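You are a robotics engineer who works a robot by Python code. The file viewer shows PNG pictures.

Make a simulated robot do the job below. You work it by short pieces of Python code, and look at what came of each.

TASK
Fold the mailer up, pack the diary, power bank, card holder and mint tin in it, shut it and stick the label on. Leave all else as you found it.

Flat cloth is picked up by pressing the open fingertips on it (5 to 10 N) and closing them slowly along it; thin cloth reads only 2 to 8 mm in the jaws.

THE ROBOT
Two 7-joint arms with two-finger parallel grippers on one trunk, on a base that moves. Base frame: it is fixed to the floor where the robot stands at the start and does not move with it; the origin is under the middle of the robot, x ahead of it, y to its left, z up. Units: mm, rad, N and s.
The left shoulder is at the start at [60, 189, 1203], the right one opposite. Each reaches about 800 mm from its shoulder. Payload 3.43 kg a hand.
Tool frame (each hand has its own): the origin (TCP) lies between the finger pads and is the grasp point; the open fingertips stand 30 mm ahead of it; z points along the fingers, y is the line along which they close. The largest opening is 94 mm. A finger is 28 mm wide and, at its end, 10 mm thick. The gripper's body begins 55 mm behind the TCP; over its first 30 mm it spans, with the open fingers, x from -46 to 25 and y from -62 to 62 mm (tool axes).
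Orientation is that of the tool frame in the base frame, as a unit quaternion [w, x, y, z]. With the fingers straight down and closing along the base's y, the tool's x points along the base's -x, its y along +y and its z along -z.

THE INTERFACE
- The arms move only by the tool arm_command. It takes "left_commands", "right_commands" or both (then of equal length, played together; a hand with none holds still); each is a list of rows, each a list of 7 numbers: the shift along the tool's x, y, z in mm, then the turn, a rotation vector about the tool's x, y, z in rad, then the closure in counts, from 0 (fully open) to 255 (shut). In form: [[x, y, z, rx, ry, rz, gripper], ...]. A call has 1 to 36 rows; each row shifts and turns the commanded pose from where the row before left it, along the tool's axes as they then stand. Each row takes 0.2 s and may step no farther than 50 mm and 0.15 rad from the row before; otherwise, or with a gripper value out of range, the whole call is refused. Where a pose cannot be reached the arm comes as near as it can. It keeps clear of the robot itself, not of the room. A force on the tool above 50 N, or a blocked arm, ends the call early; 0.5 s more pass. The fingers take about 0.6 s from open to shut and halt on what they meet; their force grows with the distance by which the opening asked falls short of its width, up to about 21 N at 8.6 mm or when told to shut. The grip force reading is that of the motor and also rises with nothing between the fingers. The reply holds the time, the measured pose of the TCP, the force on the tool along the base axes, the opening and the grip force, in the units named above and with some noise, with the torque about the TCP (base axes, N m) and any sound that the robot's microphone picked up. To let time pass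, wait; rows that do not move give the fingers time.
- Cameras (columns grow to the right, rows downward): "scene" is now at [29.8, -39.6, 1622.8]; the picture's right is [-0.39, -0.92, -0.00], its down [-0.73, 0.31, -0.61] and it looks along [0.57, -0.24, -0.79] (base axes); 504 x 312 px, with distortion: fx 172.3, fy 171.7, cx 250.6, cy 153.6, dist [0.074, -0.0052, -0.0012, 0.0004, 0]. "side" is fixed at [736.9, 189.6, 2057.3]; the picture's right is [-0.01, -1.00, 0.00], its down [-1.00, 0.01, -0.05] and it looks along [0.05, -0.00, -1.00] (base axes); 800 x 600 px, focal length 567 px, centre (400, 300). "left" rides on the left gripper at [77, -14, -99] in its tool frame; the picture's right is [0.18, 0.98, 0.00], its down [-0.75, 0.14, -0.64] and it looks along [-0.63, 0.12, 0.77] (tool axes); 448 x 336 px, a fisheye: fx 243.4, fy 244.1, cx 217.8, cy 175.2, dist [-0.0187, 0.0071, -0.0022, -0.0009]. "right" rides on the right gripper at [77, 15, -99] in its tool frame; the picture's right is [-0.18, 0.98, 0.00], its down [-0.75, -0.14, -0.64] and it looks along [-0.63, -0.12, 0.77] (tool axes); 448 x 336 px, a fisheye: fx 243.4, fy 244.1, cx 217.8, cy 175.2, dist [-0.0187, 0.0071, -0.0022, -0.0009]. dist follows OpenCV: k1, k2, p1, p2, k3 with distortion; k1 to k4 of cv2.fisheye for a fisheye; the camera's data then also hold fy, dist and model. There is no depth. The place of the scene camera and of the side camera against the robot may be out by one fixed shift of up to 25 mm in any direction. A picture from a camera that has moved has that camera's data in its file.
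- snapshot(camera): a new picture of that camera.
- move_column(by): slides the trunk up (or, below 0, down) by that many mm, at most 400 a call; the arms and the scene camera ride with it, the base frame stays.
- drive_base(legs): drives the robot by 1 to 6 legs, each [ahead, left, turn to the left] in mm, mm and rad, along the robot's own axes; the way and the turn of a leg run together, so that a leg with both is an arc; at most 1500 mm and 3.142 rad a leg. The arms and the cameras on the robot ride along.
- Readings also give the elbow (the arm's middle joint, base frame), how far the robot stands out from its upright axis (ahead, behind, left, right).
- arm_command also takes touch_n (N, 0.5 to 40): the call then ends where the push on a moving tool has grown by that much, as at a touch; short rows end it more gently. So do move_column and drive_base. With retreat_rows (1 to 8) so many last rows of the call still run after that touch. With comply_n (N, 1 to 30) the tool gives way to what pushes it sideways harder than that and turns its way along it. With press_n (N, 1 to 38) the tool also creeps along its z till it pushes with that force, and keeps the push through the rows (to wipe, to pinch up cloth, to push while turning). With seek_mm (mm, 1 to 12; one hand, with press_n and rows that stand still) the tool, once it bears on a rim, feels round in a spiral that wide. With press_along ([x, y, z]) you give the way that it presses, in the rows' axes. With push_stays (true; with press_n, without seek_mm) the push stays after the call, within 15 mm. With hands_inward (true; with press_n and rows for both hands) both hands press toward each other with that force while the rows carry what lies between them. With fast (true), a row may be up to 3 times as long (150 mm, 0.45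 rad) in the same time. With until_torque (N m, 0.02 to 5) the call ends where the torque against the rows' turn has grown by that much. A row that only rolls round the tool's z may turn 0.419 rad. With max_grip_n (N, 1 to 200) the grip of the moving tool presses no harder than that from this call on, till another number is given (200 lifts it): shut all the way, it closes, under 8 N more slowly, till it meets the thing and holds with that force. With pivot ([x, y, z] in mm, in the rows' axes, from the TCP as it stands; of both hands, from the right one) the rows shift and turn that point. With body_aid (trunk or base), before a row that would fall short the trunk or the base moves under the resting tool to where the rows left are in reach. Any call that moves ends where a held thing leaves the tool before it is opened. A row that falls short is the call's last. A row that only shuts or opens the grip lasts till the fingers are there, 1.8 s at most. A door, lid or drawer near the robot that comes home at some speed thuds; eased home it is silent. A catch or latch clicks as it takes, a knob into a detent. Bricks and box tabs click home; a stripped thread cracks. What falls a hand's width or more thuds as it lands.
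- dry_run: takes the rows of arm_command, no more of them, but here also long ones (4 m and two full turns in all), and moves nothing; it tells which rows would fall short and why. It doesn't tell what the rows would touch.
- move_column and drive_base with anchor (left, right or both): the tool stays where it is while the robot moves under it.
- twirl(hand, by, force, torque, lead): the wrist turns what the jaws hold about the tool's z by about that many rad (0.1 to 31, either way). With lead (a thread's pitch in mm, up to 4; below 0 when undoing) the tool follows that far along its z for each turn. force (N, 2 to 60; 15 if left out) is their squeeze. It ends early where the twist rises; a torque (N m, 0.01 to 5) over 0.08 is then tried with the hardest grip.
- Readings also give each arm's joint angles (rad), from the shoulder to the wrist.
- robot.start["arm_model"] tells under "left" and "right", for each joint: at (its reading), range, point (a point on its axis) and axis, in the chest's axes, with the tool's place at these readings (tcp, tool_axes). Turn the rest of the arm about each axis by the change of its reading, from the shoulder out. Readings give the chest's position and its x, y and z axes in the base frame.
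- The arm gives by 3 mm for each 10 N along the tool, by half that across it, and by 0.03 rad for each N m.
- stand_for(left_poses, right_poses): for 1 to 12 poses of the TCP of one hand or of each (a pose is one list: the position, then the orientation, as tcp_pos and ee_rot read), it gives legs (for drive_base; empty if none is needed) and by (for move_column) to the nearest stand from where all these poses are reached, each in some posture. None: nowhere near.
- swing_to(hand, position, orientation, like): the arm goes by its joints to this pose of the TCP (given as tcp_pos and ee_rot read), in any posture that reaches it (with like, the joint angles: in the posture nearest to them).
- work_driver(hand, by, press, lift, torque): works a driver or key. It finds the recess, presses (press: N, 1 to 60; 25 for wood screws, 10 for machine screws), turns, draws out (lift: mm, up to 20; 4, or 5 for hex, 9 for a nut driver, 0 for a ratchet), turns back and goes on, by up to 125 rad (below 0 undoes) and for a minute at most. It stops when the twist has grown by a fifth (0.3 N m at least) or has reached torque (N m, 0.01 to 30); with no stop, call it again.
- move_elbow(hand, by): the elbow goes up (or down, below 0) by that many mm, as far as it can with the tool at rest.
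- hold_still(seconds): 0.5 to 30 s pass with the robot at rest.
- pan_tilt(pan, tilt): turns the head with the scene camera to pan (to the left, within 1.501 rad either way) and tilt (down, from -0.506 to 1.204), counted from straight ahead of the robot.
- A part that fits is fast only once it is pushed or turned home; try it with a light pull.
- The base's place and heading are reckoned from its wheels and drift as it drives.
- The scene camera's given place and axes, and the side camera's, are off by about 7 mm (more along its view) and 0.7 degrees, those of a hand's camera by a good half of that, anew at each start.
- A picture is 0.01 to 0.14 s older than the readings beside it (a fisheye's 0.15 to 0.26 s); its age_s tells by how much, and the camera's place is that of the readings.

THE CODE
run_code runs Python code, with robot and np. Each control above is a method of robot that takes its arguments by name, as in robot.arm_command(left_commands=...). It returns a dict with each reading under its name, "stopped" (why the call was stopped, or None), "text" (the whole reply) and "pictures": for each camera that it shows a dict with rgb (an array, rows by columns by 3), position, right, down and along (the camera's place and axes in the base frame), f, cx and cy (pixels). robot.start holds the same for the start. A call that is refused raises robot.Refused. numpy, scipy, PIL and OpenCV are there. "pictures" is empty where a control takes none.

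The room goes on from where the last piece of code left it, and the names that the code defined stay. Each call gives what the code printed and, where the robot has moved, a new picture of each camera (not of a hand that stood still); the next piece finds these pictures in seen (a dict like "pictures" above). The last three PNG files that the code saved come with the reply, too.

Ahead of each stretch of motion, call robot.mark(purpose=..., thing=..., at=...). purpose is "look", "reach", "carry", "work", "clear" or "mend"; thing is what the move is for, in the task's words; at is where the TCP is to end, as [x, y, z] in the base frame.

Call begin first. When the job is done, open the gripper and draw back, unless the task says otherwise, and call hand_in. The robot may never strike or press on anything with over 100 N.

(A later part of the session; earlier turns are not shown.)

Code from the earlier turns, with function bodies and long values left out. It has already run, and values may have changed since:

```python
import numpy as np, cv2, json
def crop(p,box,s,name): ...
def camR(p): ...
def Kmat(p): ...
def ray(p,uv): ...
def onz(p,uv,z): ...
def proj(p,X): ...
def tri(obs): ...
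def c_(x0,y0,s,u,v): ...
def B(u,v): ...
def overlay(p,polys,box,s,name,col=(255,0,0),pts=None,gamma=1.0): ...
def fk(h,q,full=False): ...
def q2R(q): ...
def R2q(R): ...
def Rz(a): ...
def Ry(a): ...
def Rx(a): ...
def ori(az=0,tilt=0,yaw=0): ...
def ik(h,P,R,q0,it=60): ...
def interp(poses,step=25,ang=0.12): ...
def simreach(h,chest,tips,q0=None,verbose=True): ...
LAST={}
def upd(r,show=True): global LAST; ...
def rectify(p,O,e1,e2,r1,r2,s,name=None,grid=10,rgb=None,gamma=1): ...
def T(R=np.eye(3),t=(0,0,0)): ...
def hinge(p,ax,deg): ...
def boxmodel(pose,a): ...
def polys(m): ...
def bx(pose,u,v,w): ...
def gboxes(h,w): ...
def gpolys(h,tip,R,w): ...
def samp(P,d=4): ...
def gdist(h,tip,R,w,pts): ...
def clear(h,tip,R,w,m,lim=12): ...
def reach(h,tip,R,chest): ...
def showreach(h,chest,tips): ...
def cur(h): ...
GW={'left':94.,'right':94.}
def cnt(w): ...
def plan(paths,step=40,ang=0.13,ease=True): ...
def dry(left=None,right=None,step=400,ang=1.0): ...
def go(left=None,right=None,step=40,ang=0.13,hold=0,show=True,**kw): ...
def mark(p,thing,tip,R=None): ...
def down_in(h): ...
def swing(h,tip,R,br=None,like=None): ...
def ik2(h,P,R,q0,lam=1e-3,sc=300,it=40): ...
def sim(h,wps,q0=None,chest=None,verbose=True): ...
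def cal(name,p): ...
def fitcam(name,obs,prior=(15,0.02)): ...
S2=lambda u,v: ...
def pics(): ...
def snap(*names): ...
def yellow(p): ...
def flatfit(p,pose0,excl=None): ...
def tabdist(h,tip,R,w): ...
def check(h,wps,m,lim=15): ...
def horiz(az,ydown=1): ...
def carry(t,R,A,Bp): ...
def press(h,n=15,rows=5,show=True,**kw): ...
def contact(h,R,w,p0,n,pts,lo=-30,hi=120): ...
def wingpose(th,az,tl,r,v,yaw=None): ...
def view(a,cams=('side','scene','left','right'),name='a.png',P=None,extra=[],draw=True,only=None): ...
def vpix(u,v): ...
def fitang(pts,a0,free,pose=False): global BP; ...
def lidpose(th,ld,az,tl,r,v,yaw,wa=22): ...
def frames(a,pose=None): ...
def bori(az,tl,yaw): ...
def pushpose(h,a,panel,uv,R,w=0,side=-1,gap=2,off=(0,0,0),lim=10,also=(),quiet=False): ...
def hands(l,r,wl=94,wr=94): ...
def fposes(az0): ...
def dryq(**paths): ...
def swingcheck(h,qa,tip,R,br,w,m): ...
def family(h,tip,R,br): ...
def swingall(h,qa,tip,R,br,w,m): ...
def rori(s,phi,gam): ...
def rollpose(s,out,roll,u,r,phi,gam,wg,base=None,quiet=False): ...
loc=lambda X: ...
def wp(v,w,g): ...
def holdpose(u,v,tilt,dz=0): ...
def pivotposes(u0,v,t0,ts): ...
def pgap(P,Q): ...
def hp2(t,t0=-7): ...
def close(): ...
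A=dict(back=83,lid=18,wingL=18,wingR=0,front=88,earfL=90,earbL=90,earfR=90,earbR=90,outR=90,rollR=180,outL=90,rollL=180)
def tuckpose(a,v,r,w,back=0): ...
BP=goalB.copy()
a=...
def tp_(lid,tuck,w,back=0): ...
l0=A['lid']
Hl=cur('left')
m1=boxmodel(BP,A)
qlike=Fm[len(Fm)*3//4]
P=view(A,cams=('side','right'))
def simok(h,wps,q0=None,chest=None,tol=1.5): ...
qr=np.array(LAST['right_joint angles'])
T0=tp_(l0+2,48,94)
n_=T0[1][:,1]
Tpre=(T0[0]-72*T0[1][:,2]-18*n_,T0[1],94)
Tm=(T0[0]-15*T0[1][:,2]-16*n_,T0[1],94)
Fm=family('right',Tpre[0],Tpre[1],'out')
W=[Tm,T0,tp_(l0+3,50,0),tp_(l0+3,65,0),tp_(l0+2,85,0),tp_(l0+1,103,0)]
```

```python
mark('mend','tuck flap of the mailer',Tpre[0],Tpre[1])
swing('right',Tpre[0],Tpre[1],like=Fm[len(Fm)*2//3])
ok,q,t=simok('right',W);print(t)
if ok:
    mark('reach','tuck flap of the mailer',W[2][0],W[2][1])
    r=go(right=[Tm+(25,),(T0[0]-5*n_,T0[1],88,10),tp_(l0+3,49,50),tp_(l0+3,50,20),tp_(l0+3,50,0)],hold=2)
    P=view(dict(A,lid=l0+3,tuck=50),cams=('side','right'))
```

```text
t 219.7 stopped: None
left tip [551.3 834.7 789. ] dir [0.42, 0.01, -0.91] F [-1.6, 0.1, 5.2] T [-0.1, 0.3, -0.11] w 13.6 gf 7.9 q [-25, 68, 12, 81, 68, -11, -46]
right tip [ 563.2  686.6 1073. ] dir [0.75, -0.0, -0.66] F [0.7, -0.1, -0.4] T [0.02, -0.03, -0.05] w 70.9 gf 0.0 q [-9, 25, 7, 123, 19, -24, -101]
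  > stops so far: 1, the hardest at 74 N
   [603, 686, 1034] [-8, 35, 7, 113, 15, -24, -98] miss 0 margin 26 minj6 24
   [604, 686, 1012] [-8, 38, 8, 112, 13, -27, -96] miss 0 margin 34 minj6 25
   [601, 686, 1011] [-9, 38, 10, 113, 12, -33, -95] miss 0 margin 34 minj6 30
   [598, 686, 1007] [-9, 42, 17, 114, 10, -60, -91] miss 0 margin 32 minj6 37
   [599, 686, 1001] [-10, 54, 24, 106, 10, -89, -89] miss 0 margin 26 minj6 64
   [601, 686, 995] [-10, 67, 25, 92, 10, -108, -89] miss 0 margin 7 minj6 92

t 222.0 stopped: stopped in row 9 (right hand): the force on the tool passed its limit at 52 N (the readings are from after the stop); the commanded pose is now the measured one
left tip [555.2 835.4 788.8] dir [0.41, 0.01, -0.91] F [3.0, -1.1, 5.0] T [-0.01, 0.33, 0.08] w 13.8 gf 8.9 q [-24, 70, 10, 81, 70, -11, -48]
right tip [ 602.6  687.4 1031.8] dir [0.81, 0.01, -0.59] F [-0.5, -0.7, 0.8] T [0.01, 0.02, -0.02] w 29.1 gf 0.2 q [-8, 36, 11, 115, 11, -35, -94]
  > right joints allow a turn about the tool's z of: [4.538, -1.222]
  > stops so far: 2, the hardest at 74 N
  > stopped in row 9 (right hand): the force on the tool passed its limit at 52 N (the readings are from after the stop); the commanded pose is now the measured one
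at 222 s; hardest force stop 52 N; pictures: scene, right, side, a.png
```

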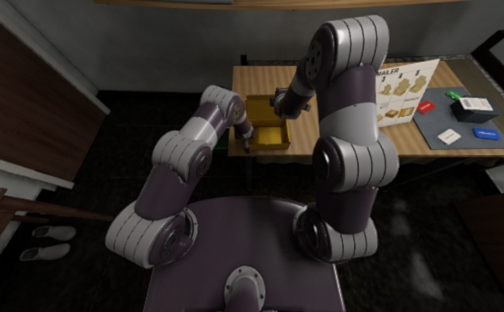

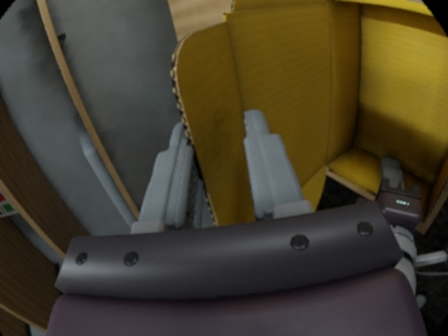

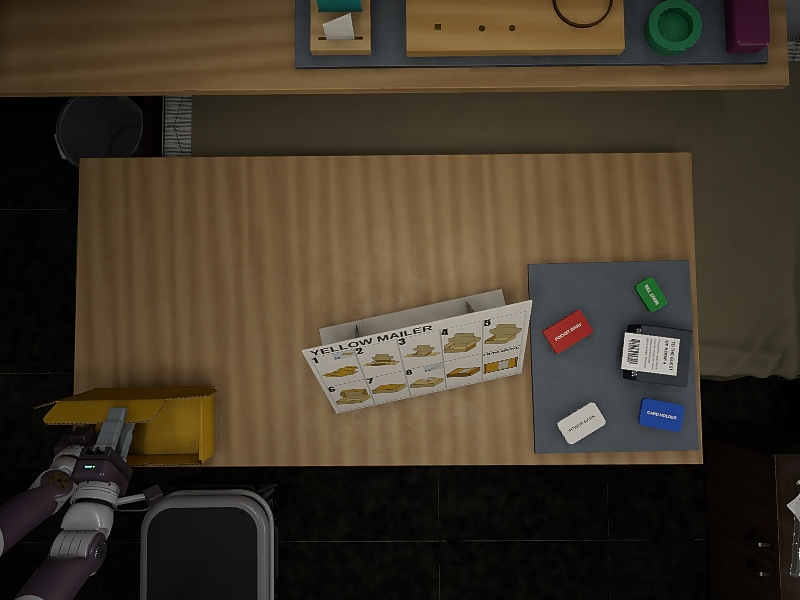

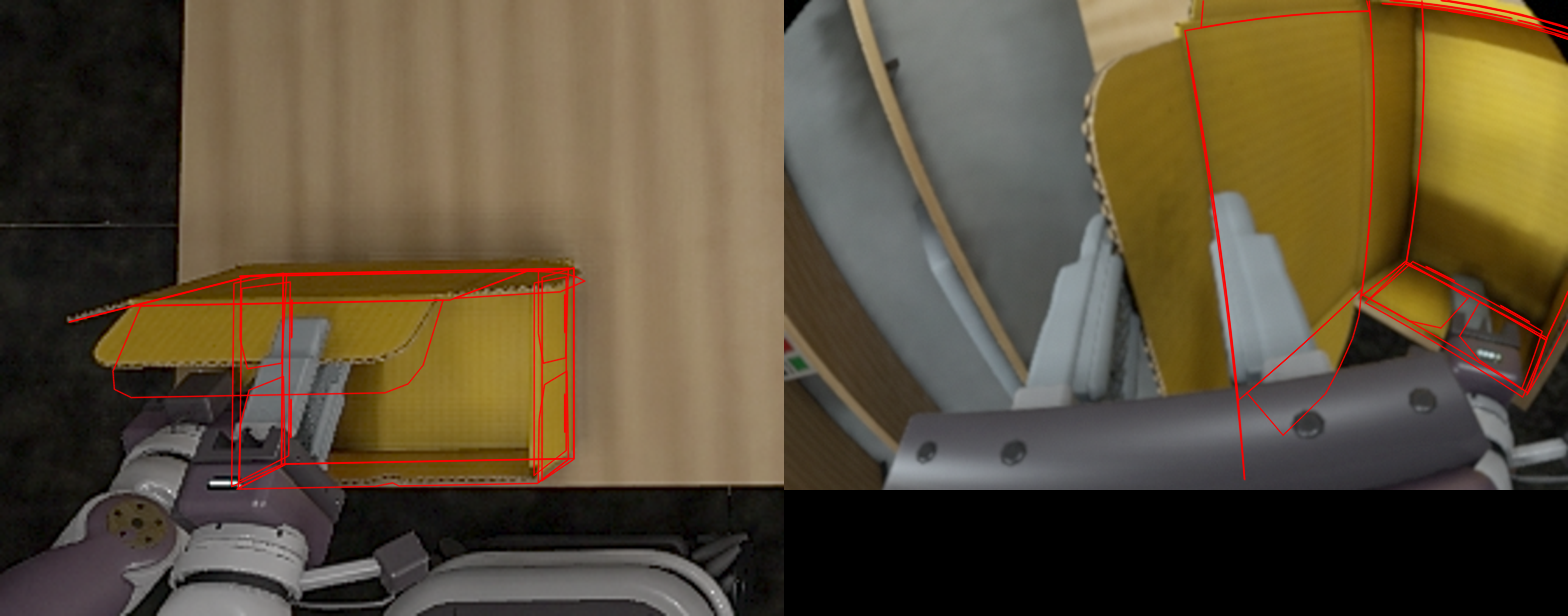

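```python
P=view(dict(A,tuck=28),cams=('side','scene','left','right'),draw=False)
```

```text
at 222 s; pictures: a.png
```

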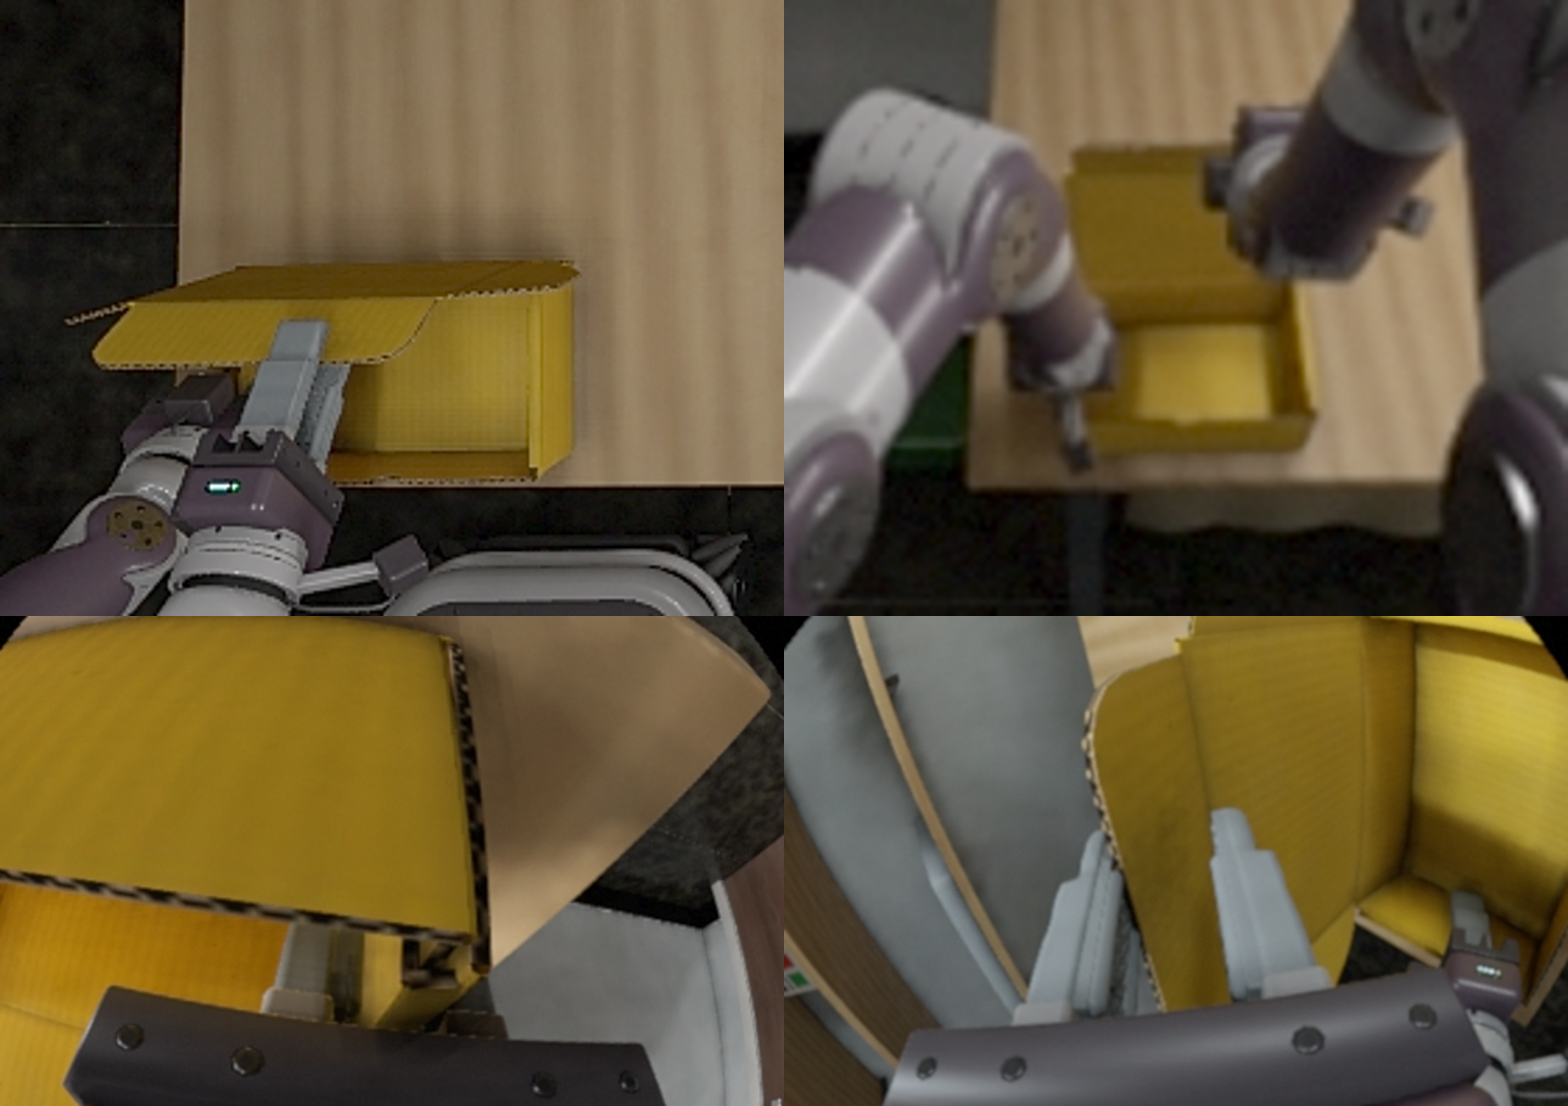

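```python
a=fitang([('floor',3,573,262),('floor',0,574,452),('front',6,536,479),('back',2,239,268),('tuck',5,385,359),('tuck',4,110,366),('tuck',0,437,298),('lid',3,1179,641),('tuck',0,1183,654),('back',2,1354,910),('floor',1,452,636),('front',2,470,938),('wingL',5,66,321),('tuck',5,1089,718)],dict(A,tuck=28,lid=6),['lid','back','wingL','tuck'],pose=True)
A.update(a);P=view(A,P=P,only=('tuck','lid','back','floor','wing'))
m1=boxmodel(BP,A);tr,Rr_=cur('right');print(loc(tr),clear('right',tr,Rr_,29,m1,30))
for lid in(A['lid'],A['lid']+3):
    p=tp_(lid,52,70);print(loc(p[0]),np.round(p[1][:,2],2),clear('right',*p,m1,30))
```

```text
{'lid': 9.0, 'back': 84.5, 'wingL': 14.4, 'tuck': 24.2} pose [544.6 721.1 783.    0.3] res [ 0.3  0.6  1.8  0.4  9.2  3.   4.   2.6  1.8  1.6  0.7  2.1  3.  14.8]
[ 57.9 -34.1 248.8] ['tuck/fin- 4']
[ 56.8 -35.  227. ] [ 0.8  0.  -0.6] ['tuck/fin- 5']
[ 48.7 -35.  225.5] [ 0.8  0.  -0.5] ['tuck/fin- -3']
at 222 s; pictures: a.png
```

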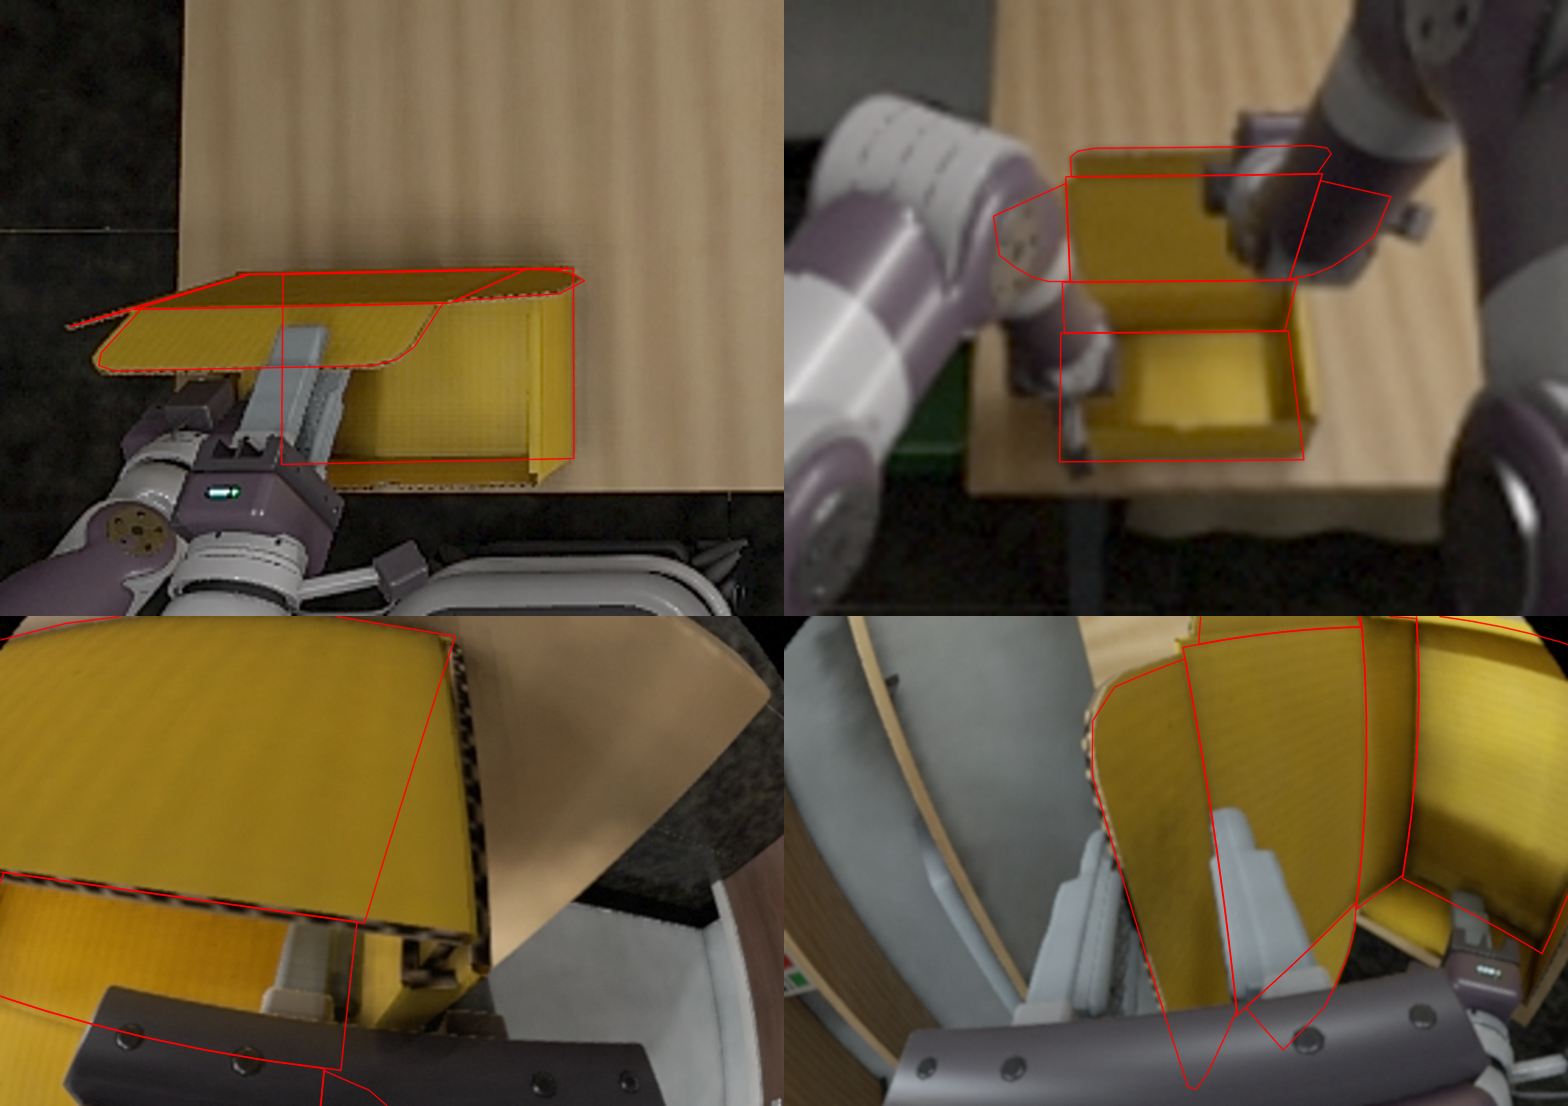

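```python
l0=A['lid'];GW['right']=29
W1=[tp_(l0,50,72)+(6,),tp_(l0,50,50),tp_(l0,50,30),tp_(l0,50,14),tp_(l0,50,0)]
ok,q,t=simok('right',W1+[tp_(l0,65,0),tp_(l0-2,85,0),tp_(l0-4,103,0)]);print(t)
if ok:
    mark('reach','tuck flap of the mailer',W1[-1][0],W1[-1][1])
    r=go(right=W1,hold=3,touch_n=15)
    P=view(dict(A,tuck=50),cams=('side','right'),only=('tuck','lid','back','floor','wing'))
```

```text
[602, 686, 1011] [-9, 39, 12, 113, 11, -37, -94] miss 0 margin 33 minj6 36
   [602, 686, 1011] [-9, 39, 12, 113, 11, -37, -94] miss 0 margin 34 minj6 37
   [602, 686, 1011] [-9, 39, 12, 113, 11, -37, -94] miss 0 margin 34 minj6 37
   [602, 686, 1011] [-9, 39, 12, 113, 11, -37, -94] miss 0 margin 34 minj6 37
   [602, 686, 1011] [-9, 39, 12, 113, 11, -37, -94] miss 0 margin 34 minj6 37
   [599, 686, 1006] [-10, 44, 18, 113, 10, -64, -91] miss 0 margin 33 minj6 41
   [603, 686, 1000] [-10, 56, 24, 104, 10, -90, -89] miss 0 margin 25 minj6 68
   [608, 686, 995] [-10, 69, 25, 91, 10, -106, -89] miss 0 margin 9 minj6 93

t 226.7 stopped: None
left tip [554.5 834.3 790.9] dir [0.42, 0.0, -0.91] F [-1.7, -0.1, 5.9] T [-0.09, -0.07, 0.02] w 13.7 gf 8.7 q [-24, 69, 12, 80, 68, -11, -46]
right tip [ 602.1  685.6 1010.5] dir [0.8, 0.0, -0.59] F [0.2, 2.6, -0.2] T [-0.15, 0.32, 0.01] w 6.9 gf 18.2 q [-8, 39, 12, 113, 12, -37, -94]
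  > right joints allow a turn about the tool's z of: [4.538, -1.222]
  > stops so far: 2, the hardest at 74 N
at 227 s; pictures: scene, right, side, a.png
```

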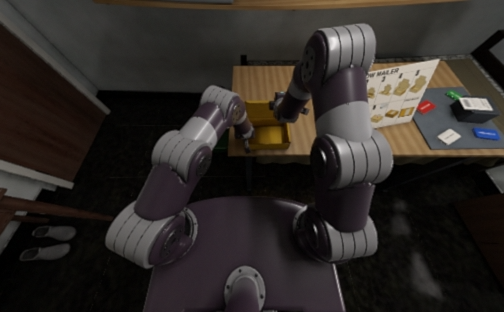

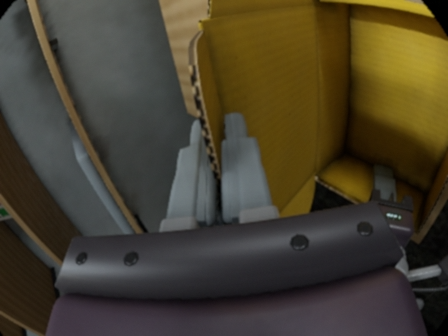

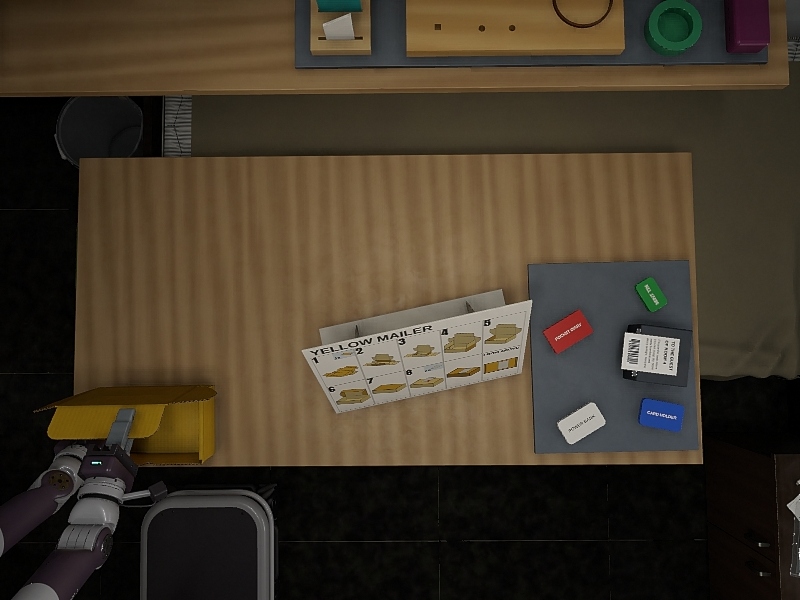

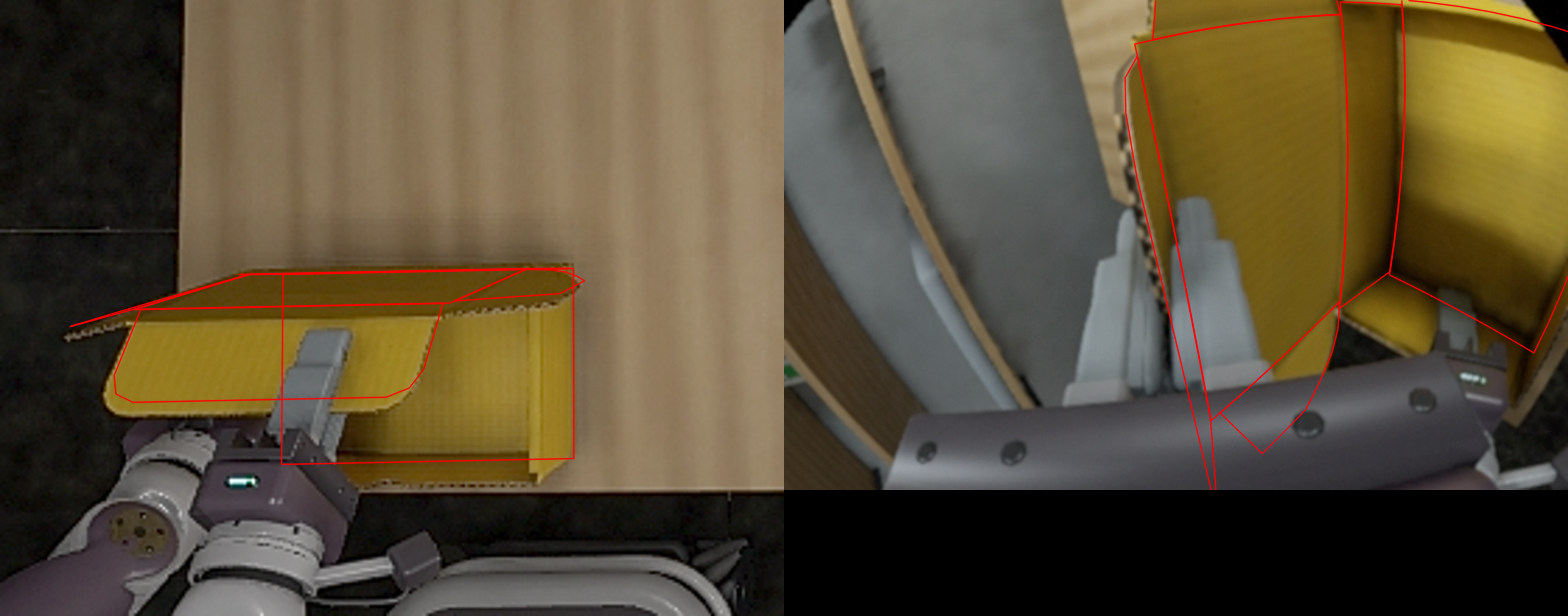

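```python
def tq(lid,tuck,w,back=0):
    p=tuckpose(dict(A,lid=lid,tuck=tuck),-35,15.5,w,back);return (p[0]+[0,0,1.2],p[1],w)
W=[tq(9.5,62,0),tq(9,75,0),tq(8,90,0),tq(6,104,0)]
ok,q,t=simok('right',W);print(t)
if ok:
    mark('work','tuck flap of the mailer, creased',W[-1][0],W[-1][1])
    r=go(right=W,ang=0.09,hold=2,touch_n=16)
    P=view(dict(A,lid=6,tuck=104),only=('tuck','lid','back','floor','wing'))
```

```text
[602, 686, 1006] [-9, 43, 17, 113, 9, -59, -91] miss 0 margin 34 minj6 41
   [602, 686, 1003] [-10, 50, 22, 109, 9, -79, -90] miss 0 margin 35 minj6 63
   [604, 686, 999] [-10, 60, 25, 100, 9, -97, -89] miss 0 margin 18 minj6 82
   [610, 686, 996] [-9, 70, 24, 89, 9, -107, -89] miss 0 margin 8 minj6 99

t 229.8 stopped: None
left tip [553.6 835.5 790. ] dir [0.41, 0.01, -0.91] F [-0.1, 0.0, 6.3] T [-0.03, 0.34, 0.06] w 13.7 gf 8.2 q [-24, 70, 11, 81, 70, -10, -47]
right tip [609.9 684.9 998.7] dir [0.97, 0.01, 0.25] F [-1.7, 0.3, 0.0] T [-0.02, 0.26, 0.17] w 6.9 gf 18.3 q [-9, 69, 26, 89, 9, -108, -89]
  > right joints allow a turn about the tool's z of: [4.538, -1.396]
  > stops so far: 2, the hardest at 74 N
at 230 s; pictures: scene, right, side, a.png
```

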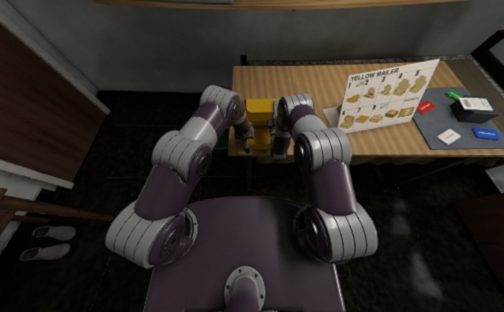

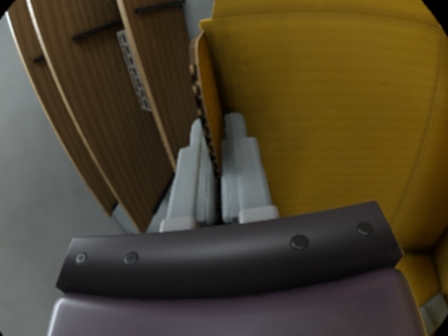

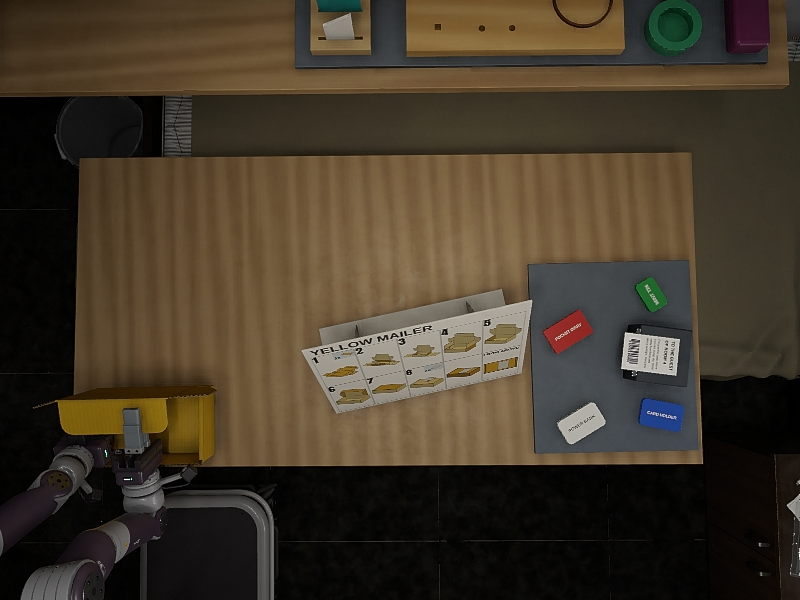

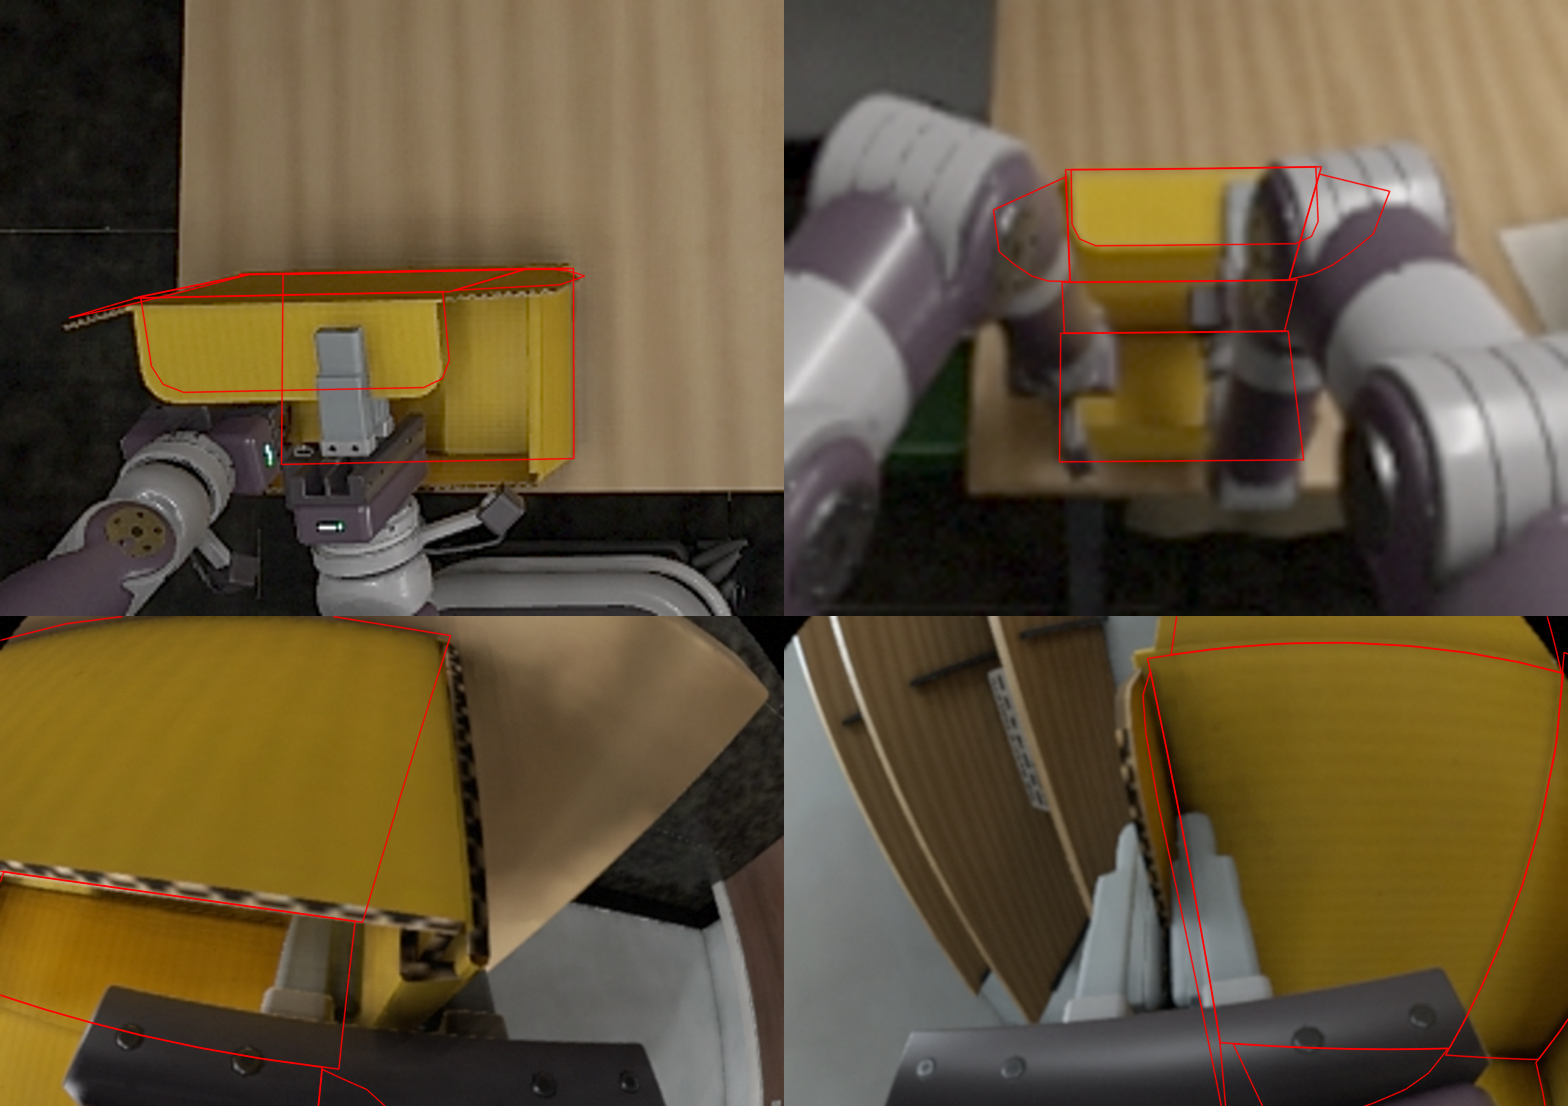

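```python
ims=[snap('side')['side'] for _ in range(6)];S=dict(ims[0]);S['rgb']=np.mean([i['rgb'].astype(float) for i in ims],0).astype(np.uint8)
im=rectify(S,[0,0,798],[0,-1,0],[-1,0,0],(60,500),(-920,-420),2.6,'b.png',grid=0,gamma=.8)
def blob(p,px,z,tol=45):
    a=cv2.resize(p['rgb'],None,fx=4,fy=4,interpolation=cv2.INTER_CUBIC).astype(float);c=np.median(p['rgb'][px[1]-6:px[1]+7,px[0]-6:px[0]+7].reshape(-1,3),0)
    return a,c
hsv=lambda a:cv2.cvtColor(a,cv2.COLOR_RGB2HSV).astype(int)
def findrect(p,kind,ctr,z,s=2,half=80):
    im=rectify(p,[0,0,z],[1,0,0],[0,1,0],(ctr[0]-half,ctr[0]+half),(ctr[1]-half,ctr[1]+half),s,None,grid=0).astype(float);r,g,b=im[...,0],im[...,1],im[...,2]
    f={'red':r-(g+b)/2,'green':g-(r+b)/2,'blue':b-(r+g)/2,'white':(r+g+b)/3}[kind]
    hi=np.percentile(f,92);lo=np.percentile(f,35);m=(f>(hi+lo)/2).astype(np.uint8);m=cv2.morphologyEx(m,cv2.MORPH_CLOSE,np.ones((9,9),np.uint8))
    cs=cv2.findContours(m,cv2.RETR_EXTERNAL,cv2.CHAIN_APPROX_NONE)[0];c=min([k for k in cs if cv2.contourArea(k)>900*s*s],key=lambda k:np.linalg.norm(k.mean((0,1))-half*s))
    (x,y),(w,h),an=cv2.minAreaRect(c)
    if w<h: w,h,an=h,w,an+90
    return np.array([ctr[0]-half+x/s,ctr[1]-half+y/s]).round(1),round(w/s,1),round(h/s,1),round((an+90)%180-90,1)
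G={}
for n,k,px in(('diary','red',(568,331)),('bank','white',(581,423)),('holder','blue',(662,415)),('tin','green',(651,294))):
    c=onz(S,[px],798)[0];G[n]=findrect(S,k,c,798);print(n,G[n])
```

```text
diary (array([ 730.4, -178.9]), 97.2, 59.7, -59.7)
bank (array([ 530.5, -201.9]), 97.2, 59.6, -60.0)
holder (array([ 545. , -378.2]), 94.2, 59.6, 78.2)
tin (array([ 809.6, -365.7]), 72.0, 48.2, 30.1)
at 230 s; pictures: b.png
```

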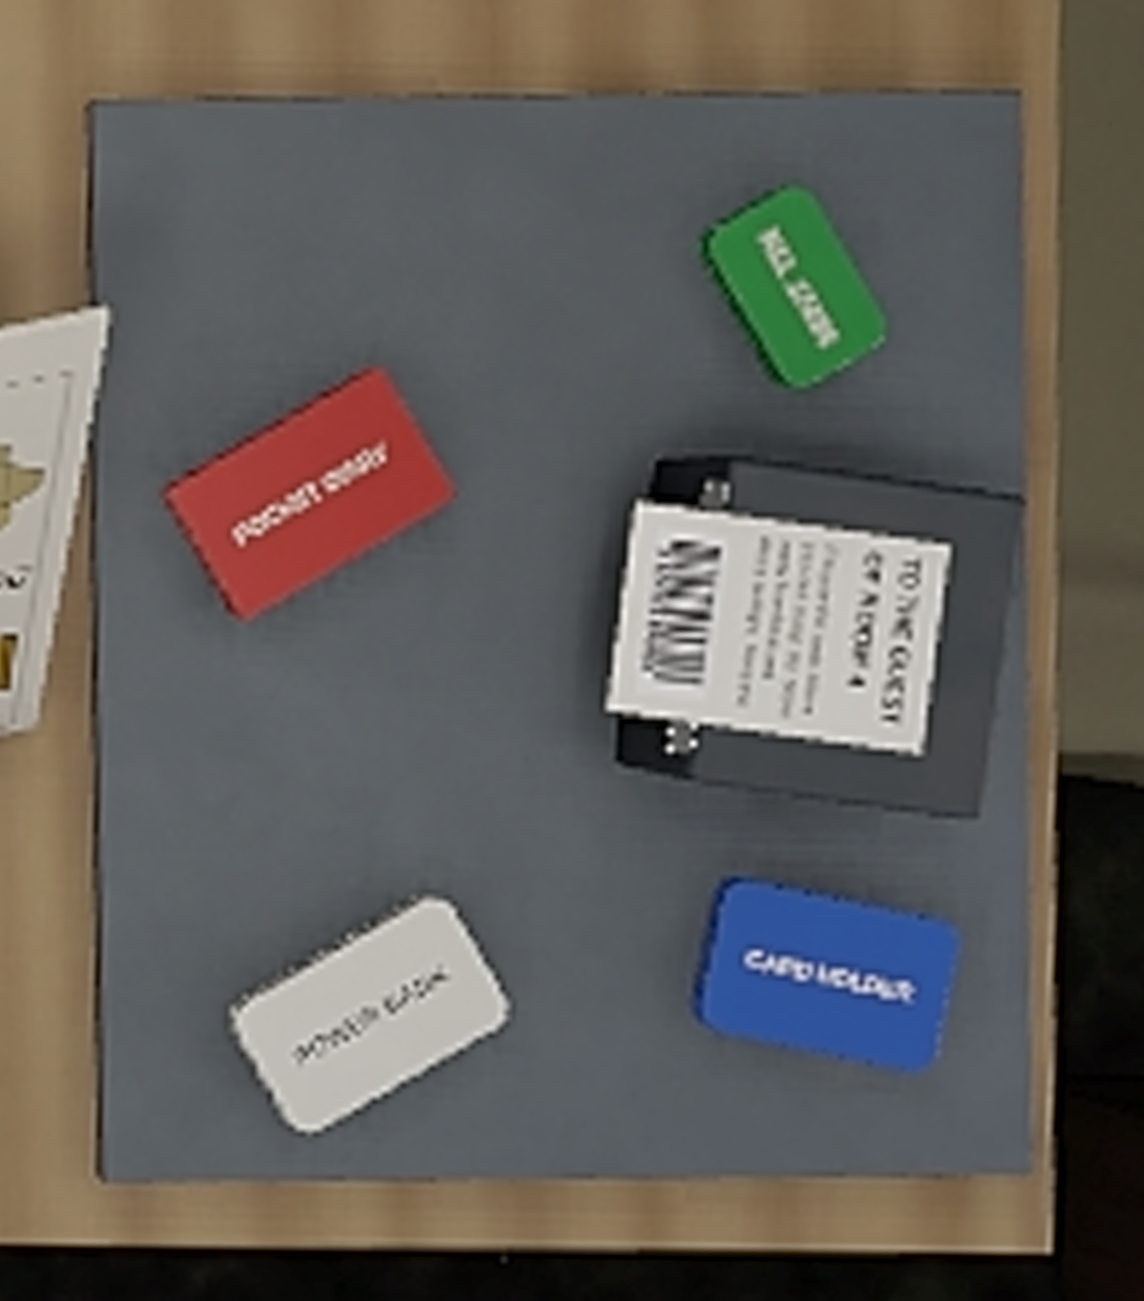

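```python
tl,Rl=cur('left');tr,Rr_=cur('right')
r1=tq(6,92,40);r2=tq(6,80,84,4);r3=tq(6,74,84,45);r4=tq(6,66,84,95)
Rw=[r1,r2,r3+(25,),r4+(30,),(r4[0]+[-25,-30,0],r4[1],84)]
Lw=[(tl,Rl,0),(tl,Rl,0),(tl+[0,0,2],Rl,26,10),(tl-45*Rl[:,2],Rl,28,25),(tl-108*Rl[:,2],Rl,50,35)]
m1=boxmodel(BP,dict(A,tuck=56,lid=8));check('right',Rw[1:],m1)
ok1,qr,t1=simok('right',Rw);ok2,ql,t2=simok('left',Lw);print(t1,t2)
_,ps=plan({'left':Lw,'right':Rw},40,.13);g=min(hands(a,b,a[2],b[2])[0] for a,b in zip(ps['left'],ps['right']));print(g)
if ok1 and ok2 and g>20:
    mark('clear','tuck flap and left wall of the mailer',Rw[-1][0],Rw[-1][1])
    r=go(left=Lw,right=Rw,max_grip_n=200)
    P=view(dict(A,lid=8,tuck=56))
```

```text
clear: [(8.0, 'lid/tip+', [609, 685, 1000]), (-7.0, 'tuck/fin-', [608, 686, 1001]), (139.0, 'table/body2', [609, 685, 1000])]
   [609, 686, 1000] [-10, 60, 25, 98, 9, -96, -89] miss 0 margin 9 minj6 96
   [606, 686, 1003] [-10, 51, 23, 106, 9, -81, -90] miss 0 margin 22 minj6 81
   [567, 686, 1016] [-11, 42, 24, 117, 10, -78, -89] miss 0 margin 30 minj6 78
   [524, 686, 1044] [-12, 30, 23, 129, 11, -68, -90] miss 0 margin 18 minj6 68
   [499, 656, 1044] [-6, 28, 25, 134, 5, -73, -89] miss 0 margin 13 minj6 69
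    [554, 835, 790] [-24, 71, 9, 81, 72, -10, -50] miss 0 margin 35 minj6 10
   [554, 835, 790] [-24, 71, 9, 81, 72, -10, -50] miss 0 margin 35 minj6 10
   [554, 835, 792] [-24, 71, 9, 82, 72, -10, -50] miss 0 margin 35 minj6 10
   [535, 835, 831] [-25, 60, 13, 88, 69, -11, -45] miss 0 margin 36 minj6 11
   [509, 835, 889] [-27, 49, 13, 100, 71, -12, -46] miss 0 margin 39 minj6 11

50.8239907569662
t 232.9 stopped: None
left tip [507.5 834.2 888.1] dir [0.42, 0.0, -0.91] F [-0.8, 0.6, -0.3] T [-0.04, -0.02, 0.01] w 50.0 gf 0.1 q [-27, 48, 17, 98, 66, -12, -41]
right tip [ 497.3  656.3 1043.1] dir [0.92, 0.0, -0.39] F [-0.9, 0.9, -0.1] T [0.0, -0.04, 0.01] w 84.0 gf 0.0 q [-6, 28, 27, 133, 6, -75, -89]
  > left joints allow a turn about the tool's z of: [2.443, -5.236]
  > right joints allow a turn about the tool's z of: [4.538, -1.396]
  > stops so far: 2, the hardest at 74 N
at 233 s; pictures: scene, right, left, side, a.png
```

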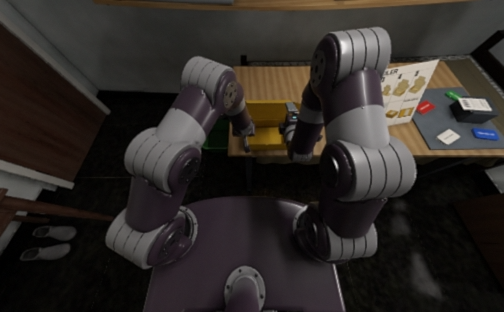

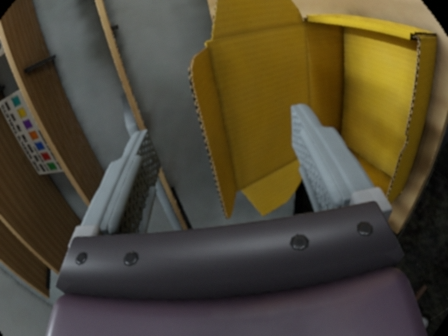

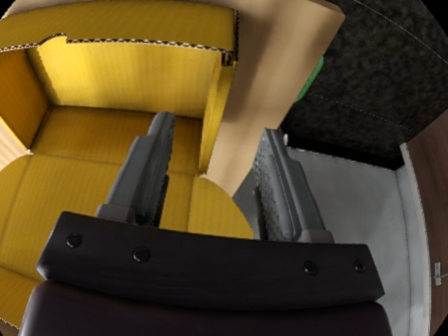

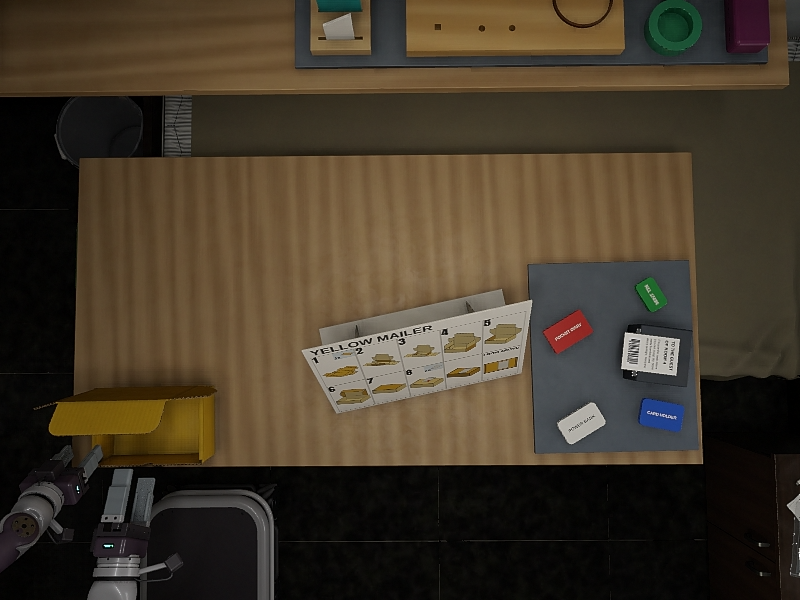

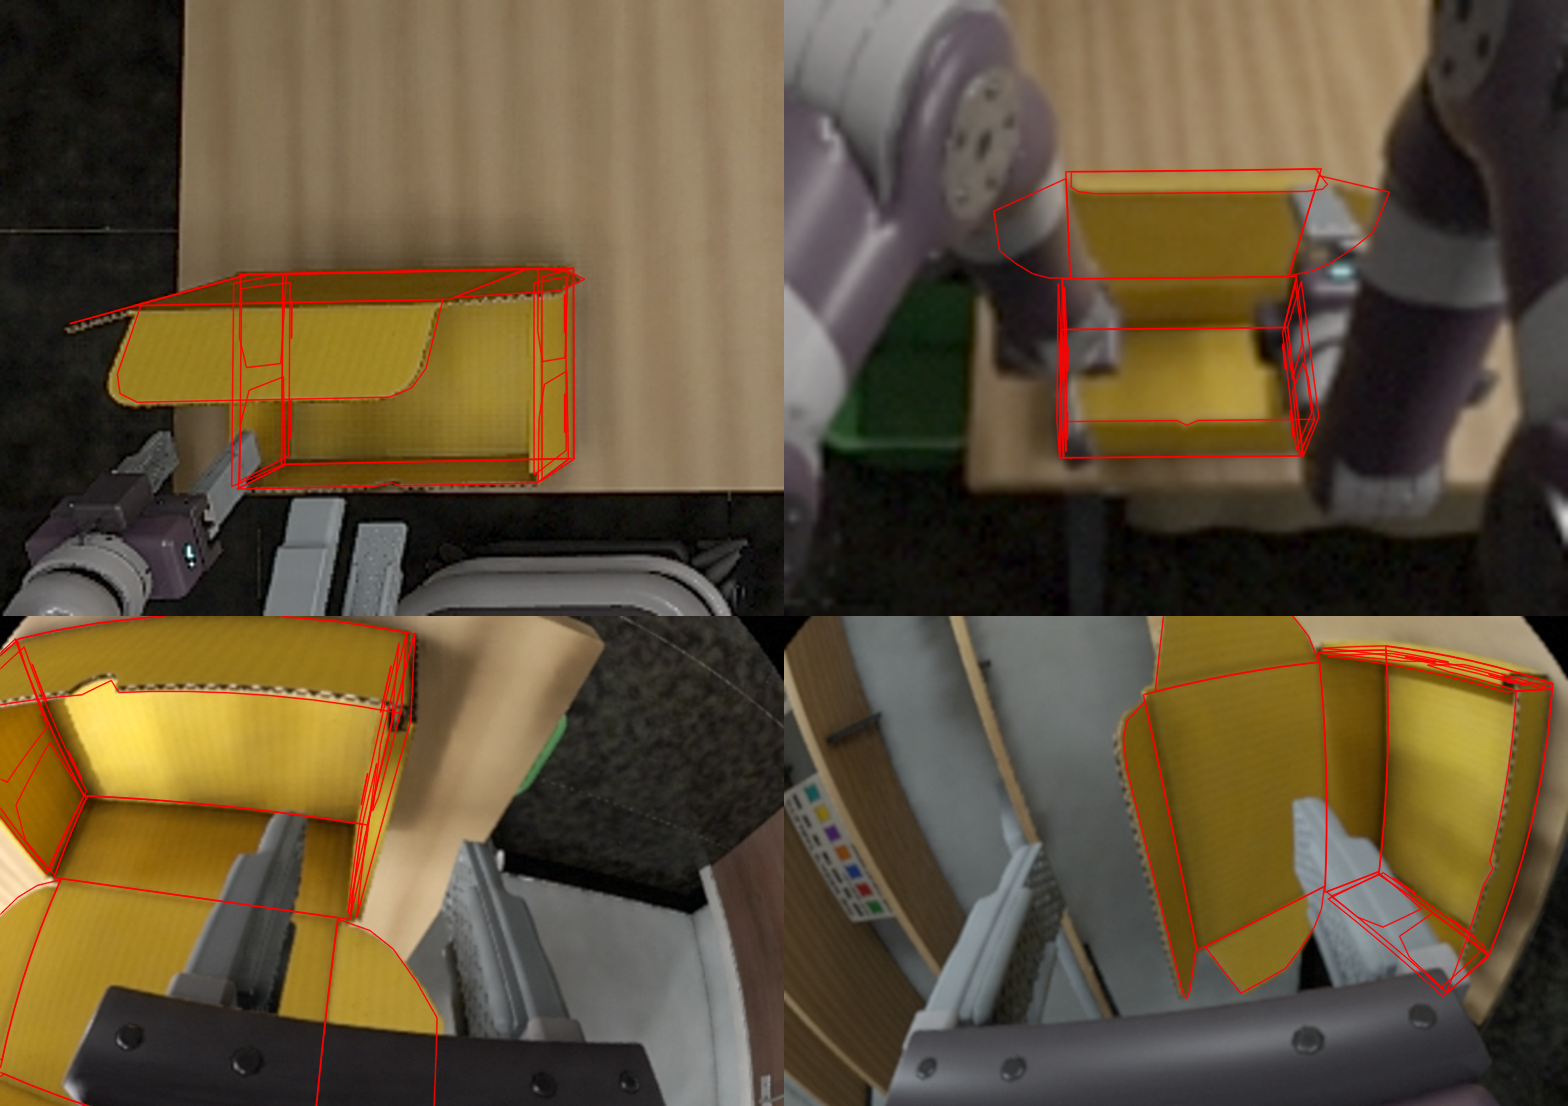

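```python
A.update(lid=8.5,tuck=56);m1=boxmodel(BP,A)
def rxyh(): return np.array(LAST['robot x, y, heading'],float)
print(rxyh(),LAST['chest position'])
B=np.r_[rxyh()[:2],0];ST1=np.array([170,-170,0.]);ch1=ST1+[0,0,1200]
Rpk=ori(-60,12,-60)
CL=np.array([440,150,950.]);CR=np.array([440,-150,930.])
for h,C in(('left',CL),('right',CR)):
    swingall(h,np.array(LAST[h+'_joint angles']),B+C,Rpk,'in',84,m1)
dz=np.array([0,0,1.]);ZM=785
gd=np.array([733,-186,ZM+5.]);gb=np.array([530,-203,ZM+5.])
for h,C,g in(('left',CL,gd),('right',CR,gb)):
    Fm=family(h,B+C,Rpk,'in')
    for q in(Fm[len(Fm)//2],Fm[-1]):
        print(h);print(simok(h,[(ST1+C,Rpk),(g+100*dz,Rpk),(g,Rpk),(g+100*dz,Rpk),(ST1+C,ori(0,8,0))],q,ch1)[2])
```

```text
[  2.5 818.3   0. ] [2.3, 818.1, 1205.4]
[  0  -8  93  49  16  41 -72] [ 40  50  48  47  52  59  67  80  98 120 146]
[  0   0  75  67  19  33 -76] [ 40  47  53  55  61  68  77  89 105 124 146]
[  0  12  53  85  24  26 -82] [ 40  44  48  51  58  66  78  91 107 127 146]
[  0  38   6 116  37  17 -96] [ 40  40  40  44  50  62  75  89 107 128 145]
[-13  -2  92  46 -17  42  85] [71 41 22 37 56 55 62 54 50 47 53]
[-13   6  74  64 -21  34  90] [71 44 27 40 61 65 63 58 56 51 52]
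[-13  17  51  83 -26  27  96] [71 46 31 44 67 73 64 62 61 55 52]
[-13  46  -2 118 -39  18 110] [71 47 34 46 71 78 68 67 67 58 52]
left
   [610, -20, 950] [0, 8, 59, 81, 22, 28, -79] miss 0 margin 26 minj6 28
   [733, -186, 890] [-19, 51, 36, 46, 12, 39, -50] miss 0 margin 16 minj6 28
   [733, -186, 790] [-19, 69, 32, 36, 14, 35, -52] miss 0 margin 16 minj6 35
   [733, -186, 890] [-19, 51, 36, 46, 12, 39, -50] miss 0 margin 16 minj6 35
   [610, -20, 950] [-7, 9, 54, 86, -3, 23, 9] miss 0 margin 17 minj6 23

left
   [610, -20, 950] [0, 37, 5, 117, 36, 18, -94] miss 0 margin 30 minj6 18
   [733, -186, 890] [-19, 69, -7, 77, 15, 33, -53] miss 0 margin 19 minj6 18
   [733, -186, 790] [-19, 83, -5, 66, 17, 28, -56] miss 0 margin 20 minj6 28
   [733, -186, 890] [-19, 69, -7, 77, 15, 32, -53] miss 0 margin 19 minj6 28
   [610, -20, 950] [-7, 38, 1, 121, -5, 12, 11] miss 0 margin 20 minj6 12

right
   [610, -320, 930] [-13, 14, 57, 79, -24, 29, 93] miss 0 margin 26 minj6 29
   [530, -203, 890] [-35, 13, 66, 78, -26, 28, 119] miss 0 margin 26 minj6 27
   [530, -203, 790] [-35, 31, 71, 61, -35, 21, 128] miss 0 margin 24 minj6 21
   [530, -203, 890] [-35, 13, 66, 78, -26, 28, 119] miss 0 margin 24 minj6 22
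   [610, -320, 930] [-6, 21, 40, 96, -3, 15, 9] miss 0 margin 28 minj6 14

right
   [610, -320, 930] [-13, 45, -2, 118, -38, 19, 108] miss 0 margin 24 minj6 19
   [530, -203, 890] [-35, 46, 6, 118, -49, 16, 143] miss 0 margin 24 minj6 16
   [530, -203, 790] [-35, 55, 23, 99, -73, 12, 168] miss 0 margin 4 minj6 12
   [530, -203, 890] [-35, 47, 5, 119, -49, 16, 143] miss 0 margin 5 minj6 13
   [610, -320, 930] [-6, 49, -13, 127, -5, 8, 11] miss 0 margin 13 minj6 6
at 233 s; pictures: none, as the robot has not moved
```

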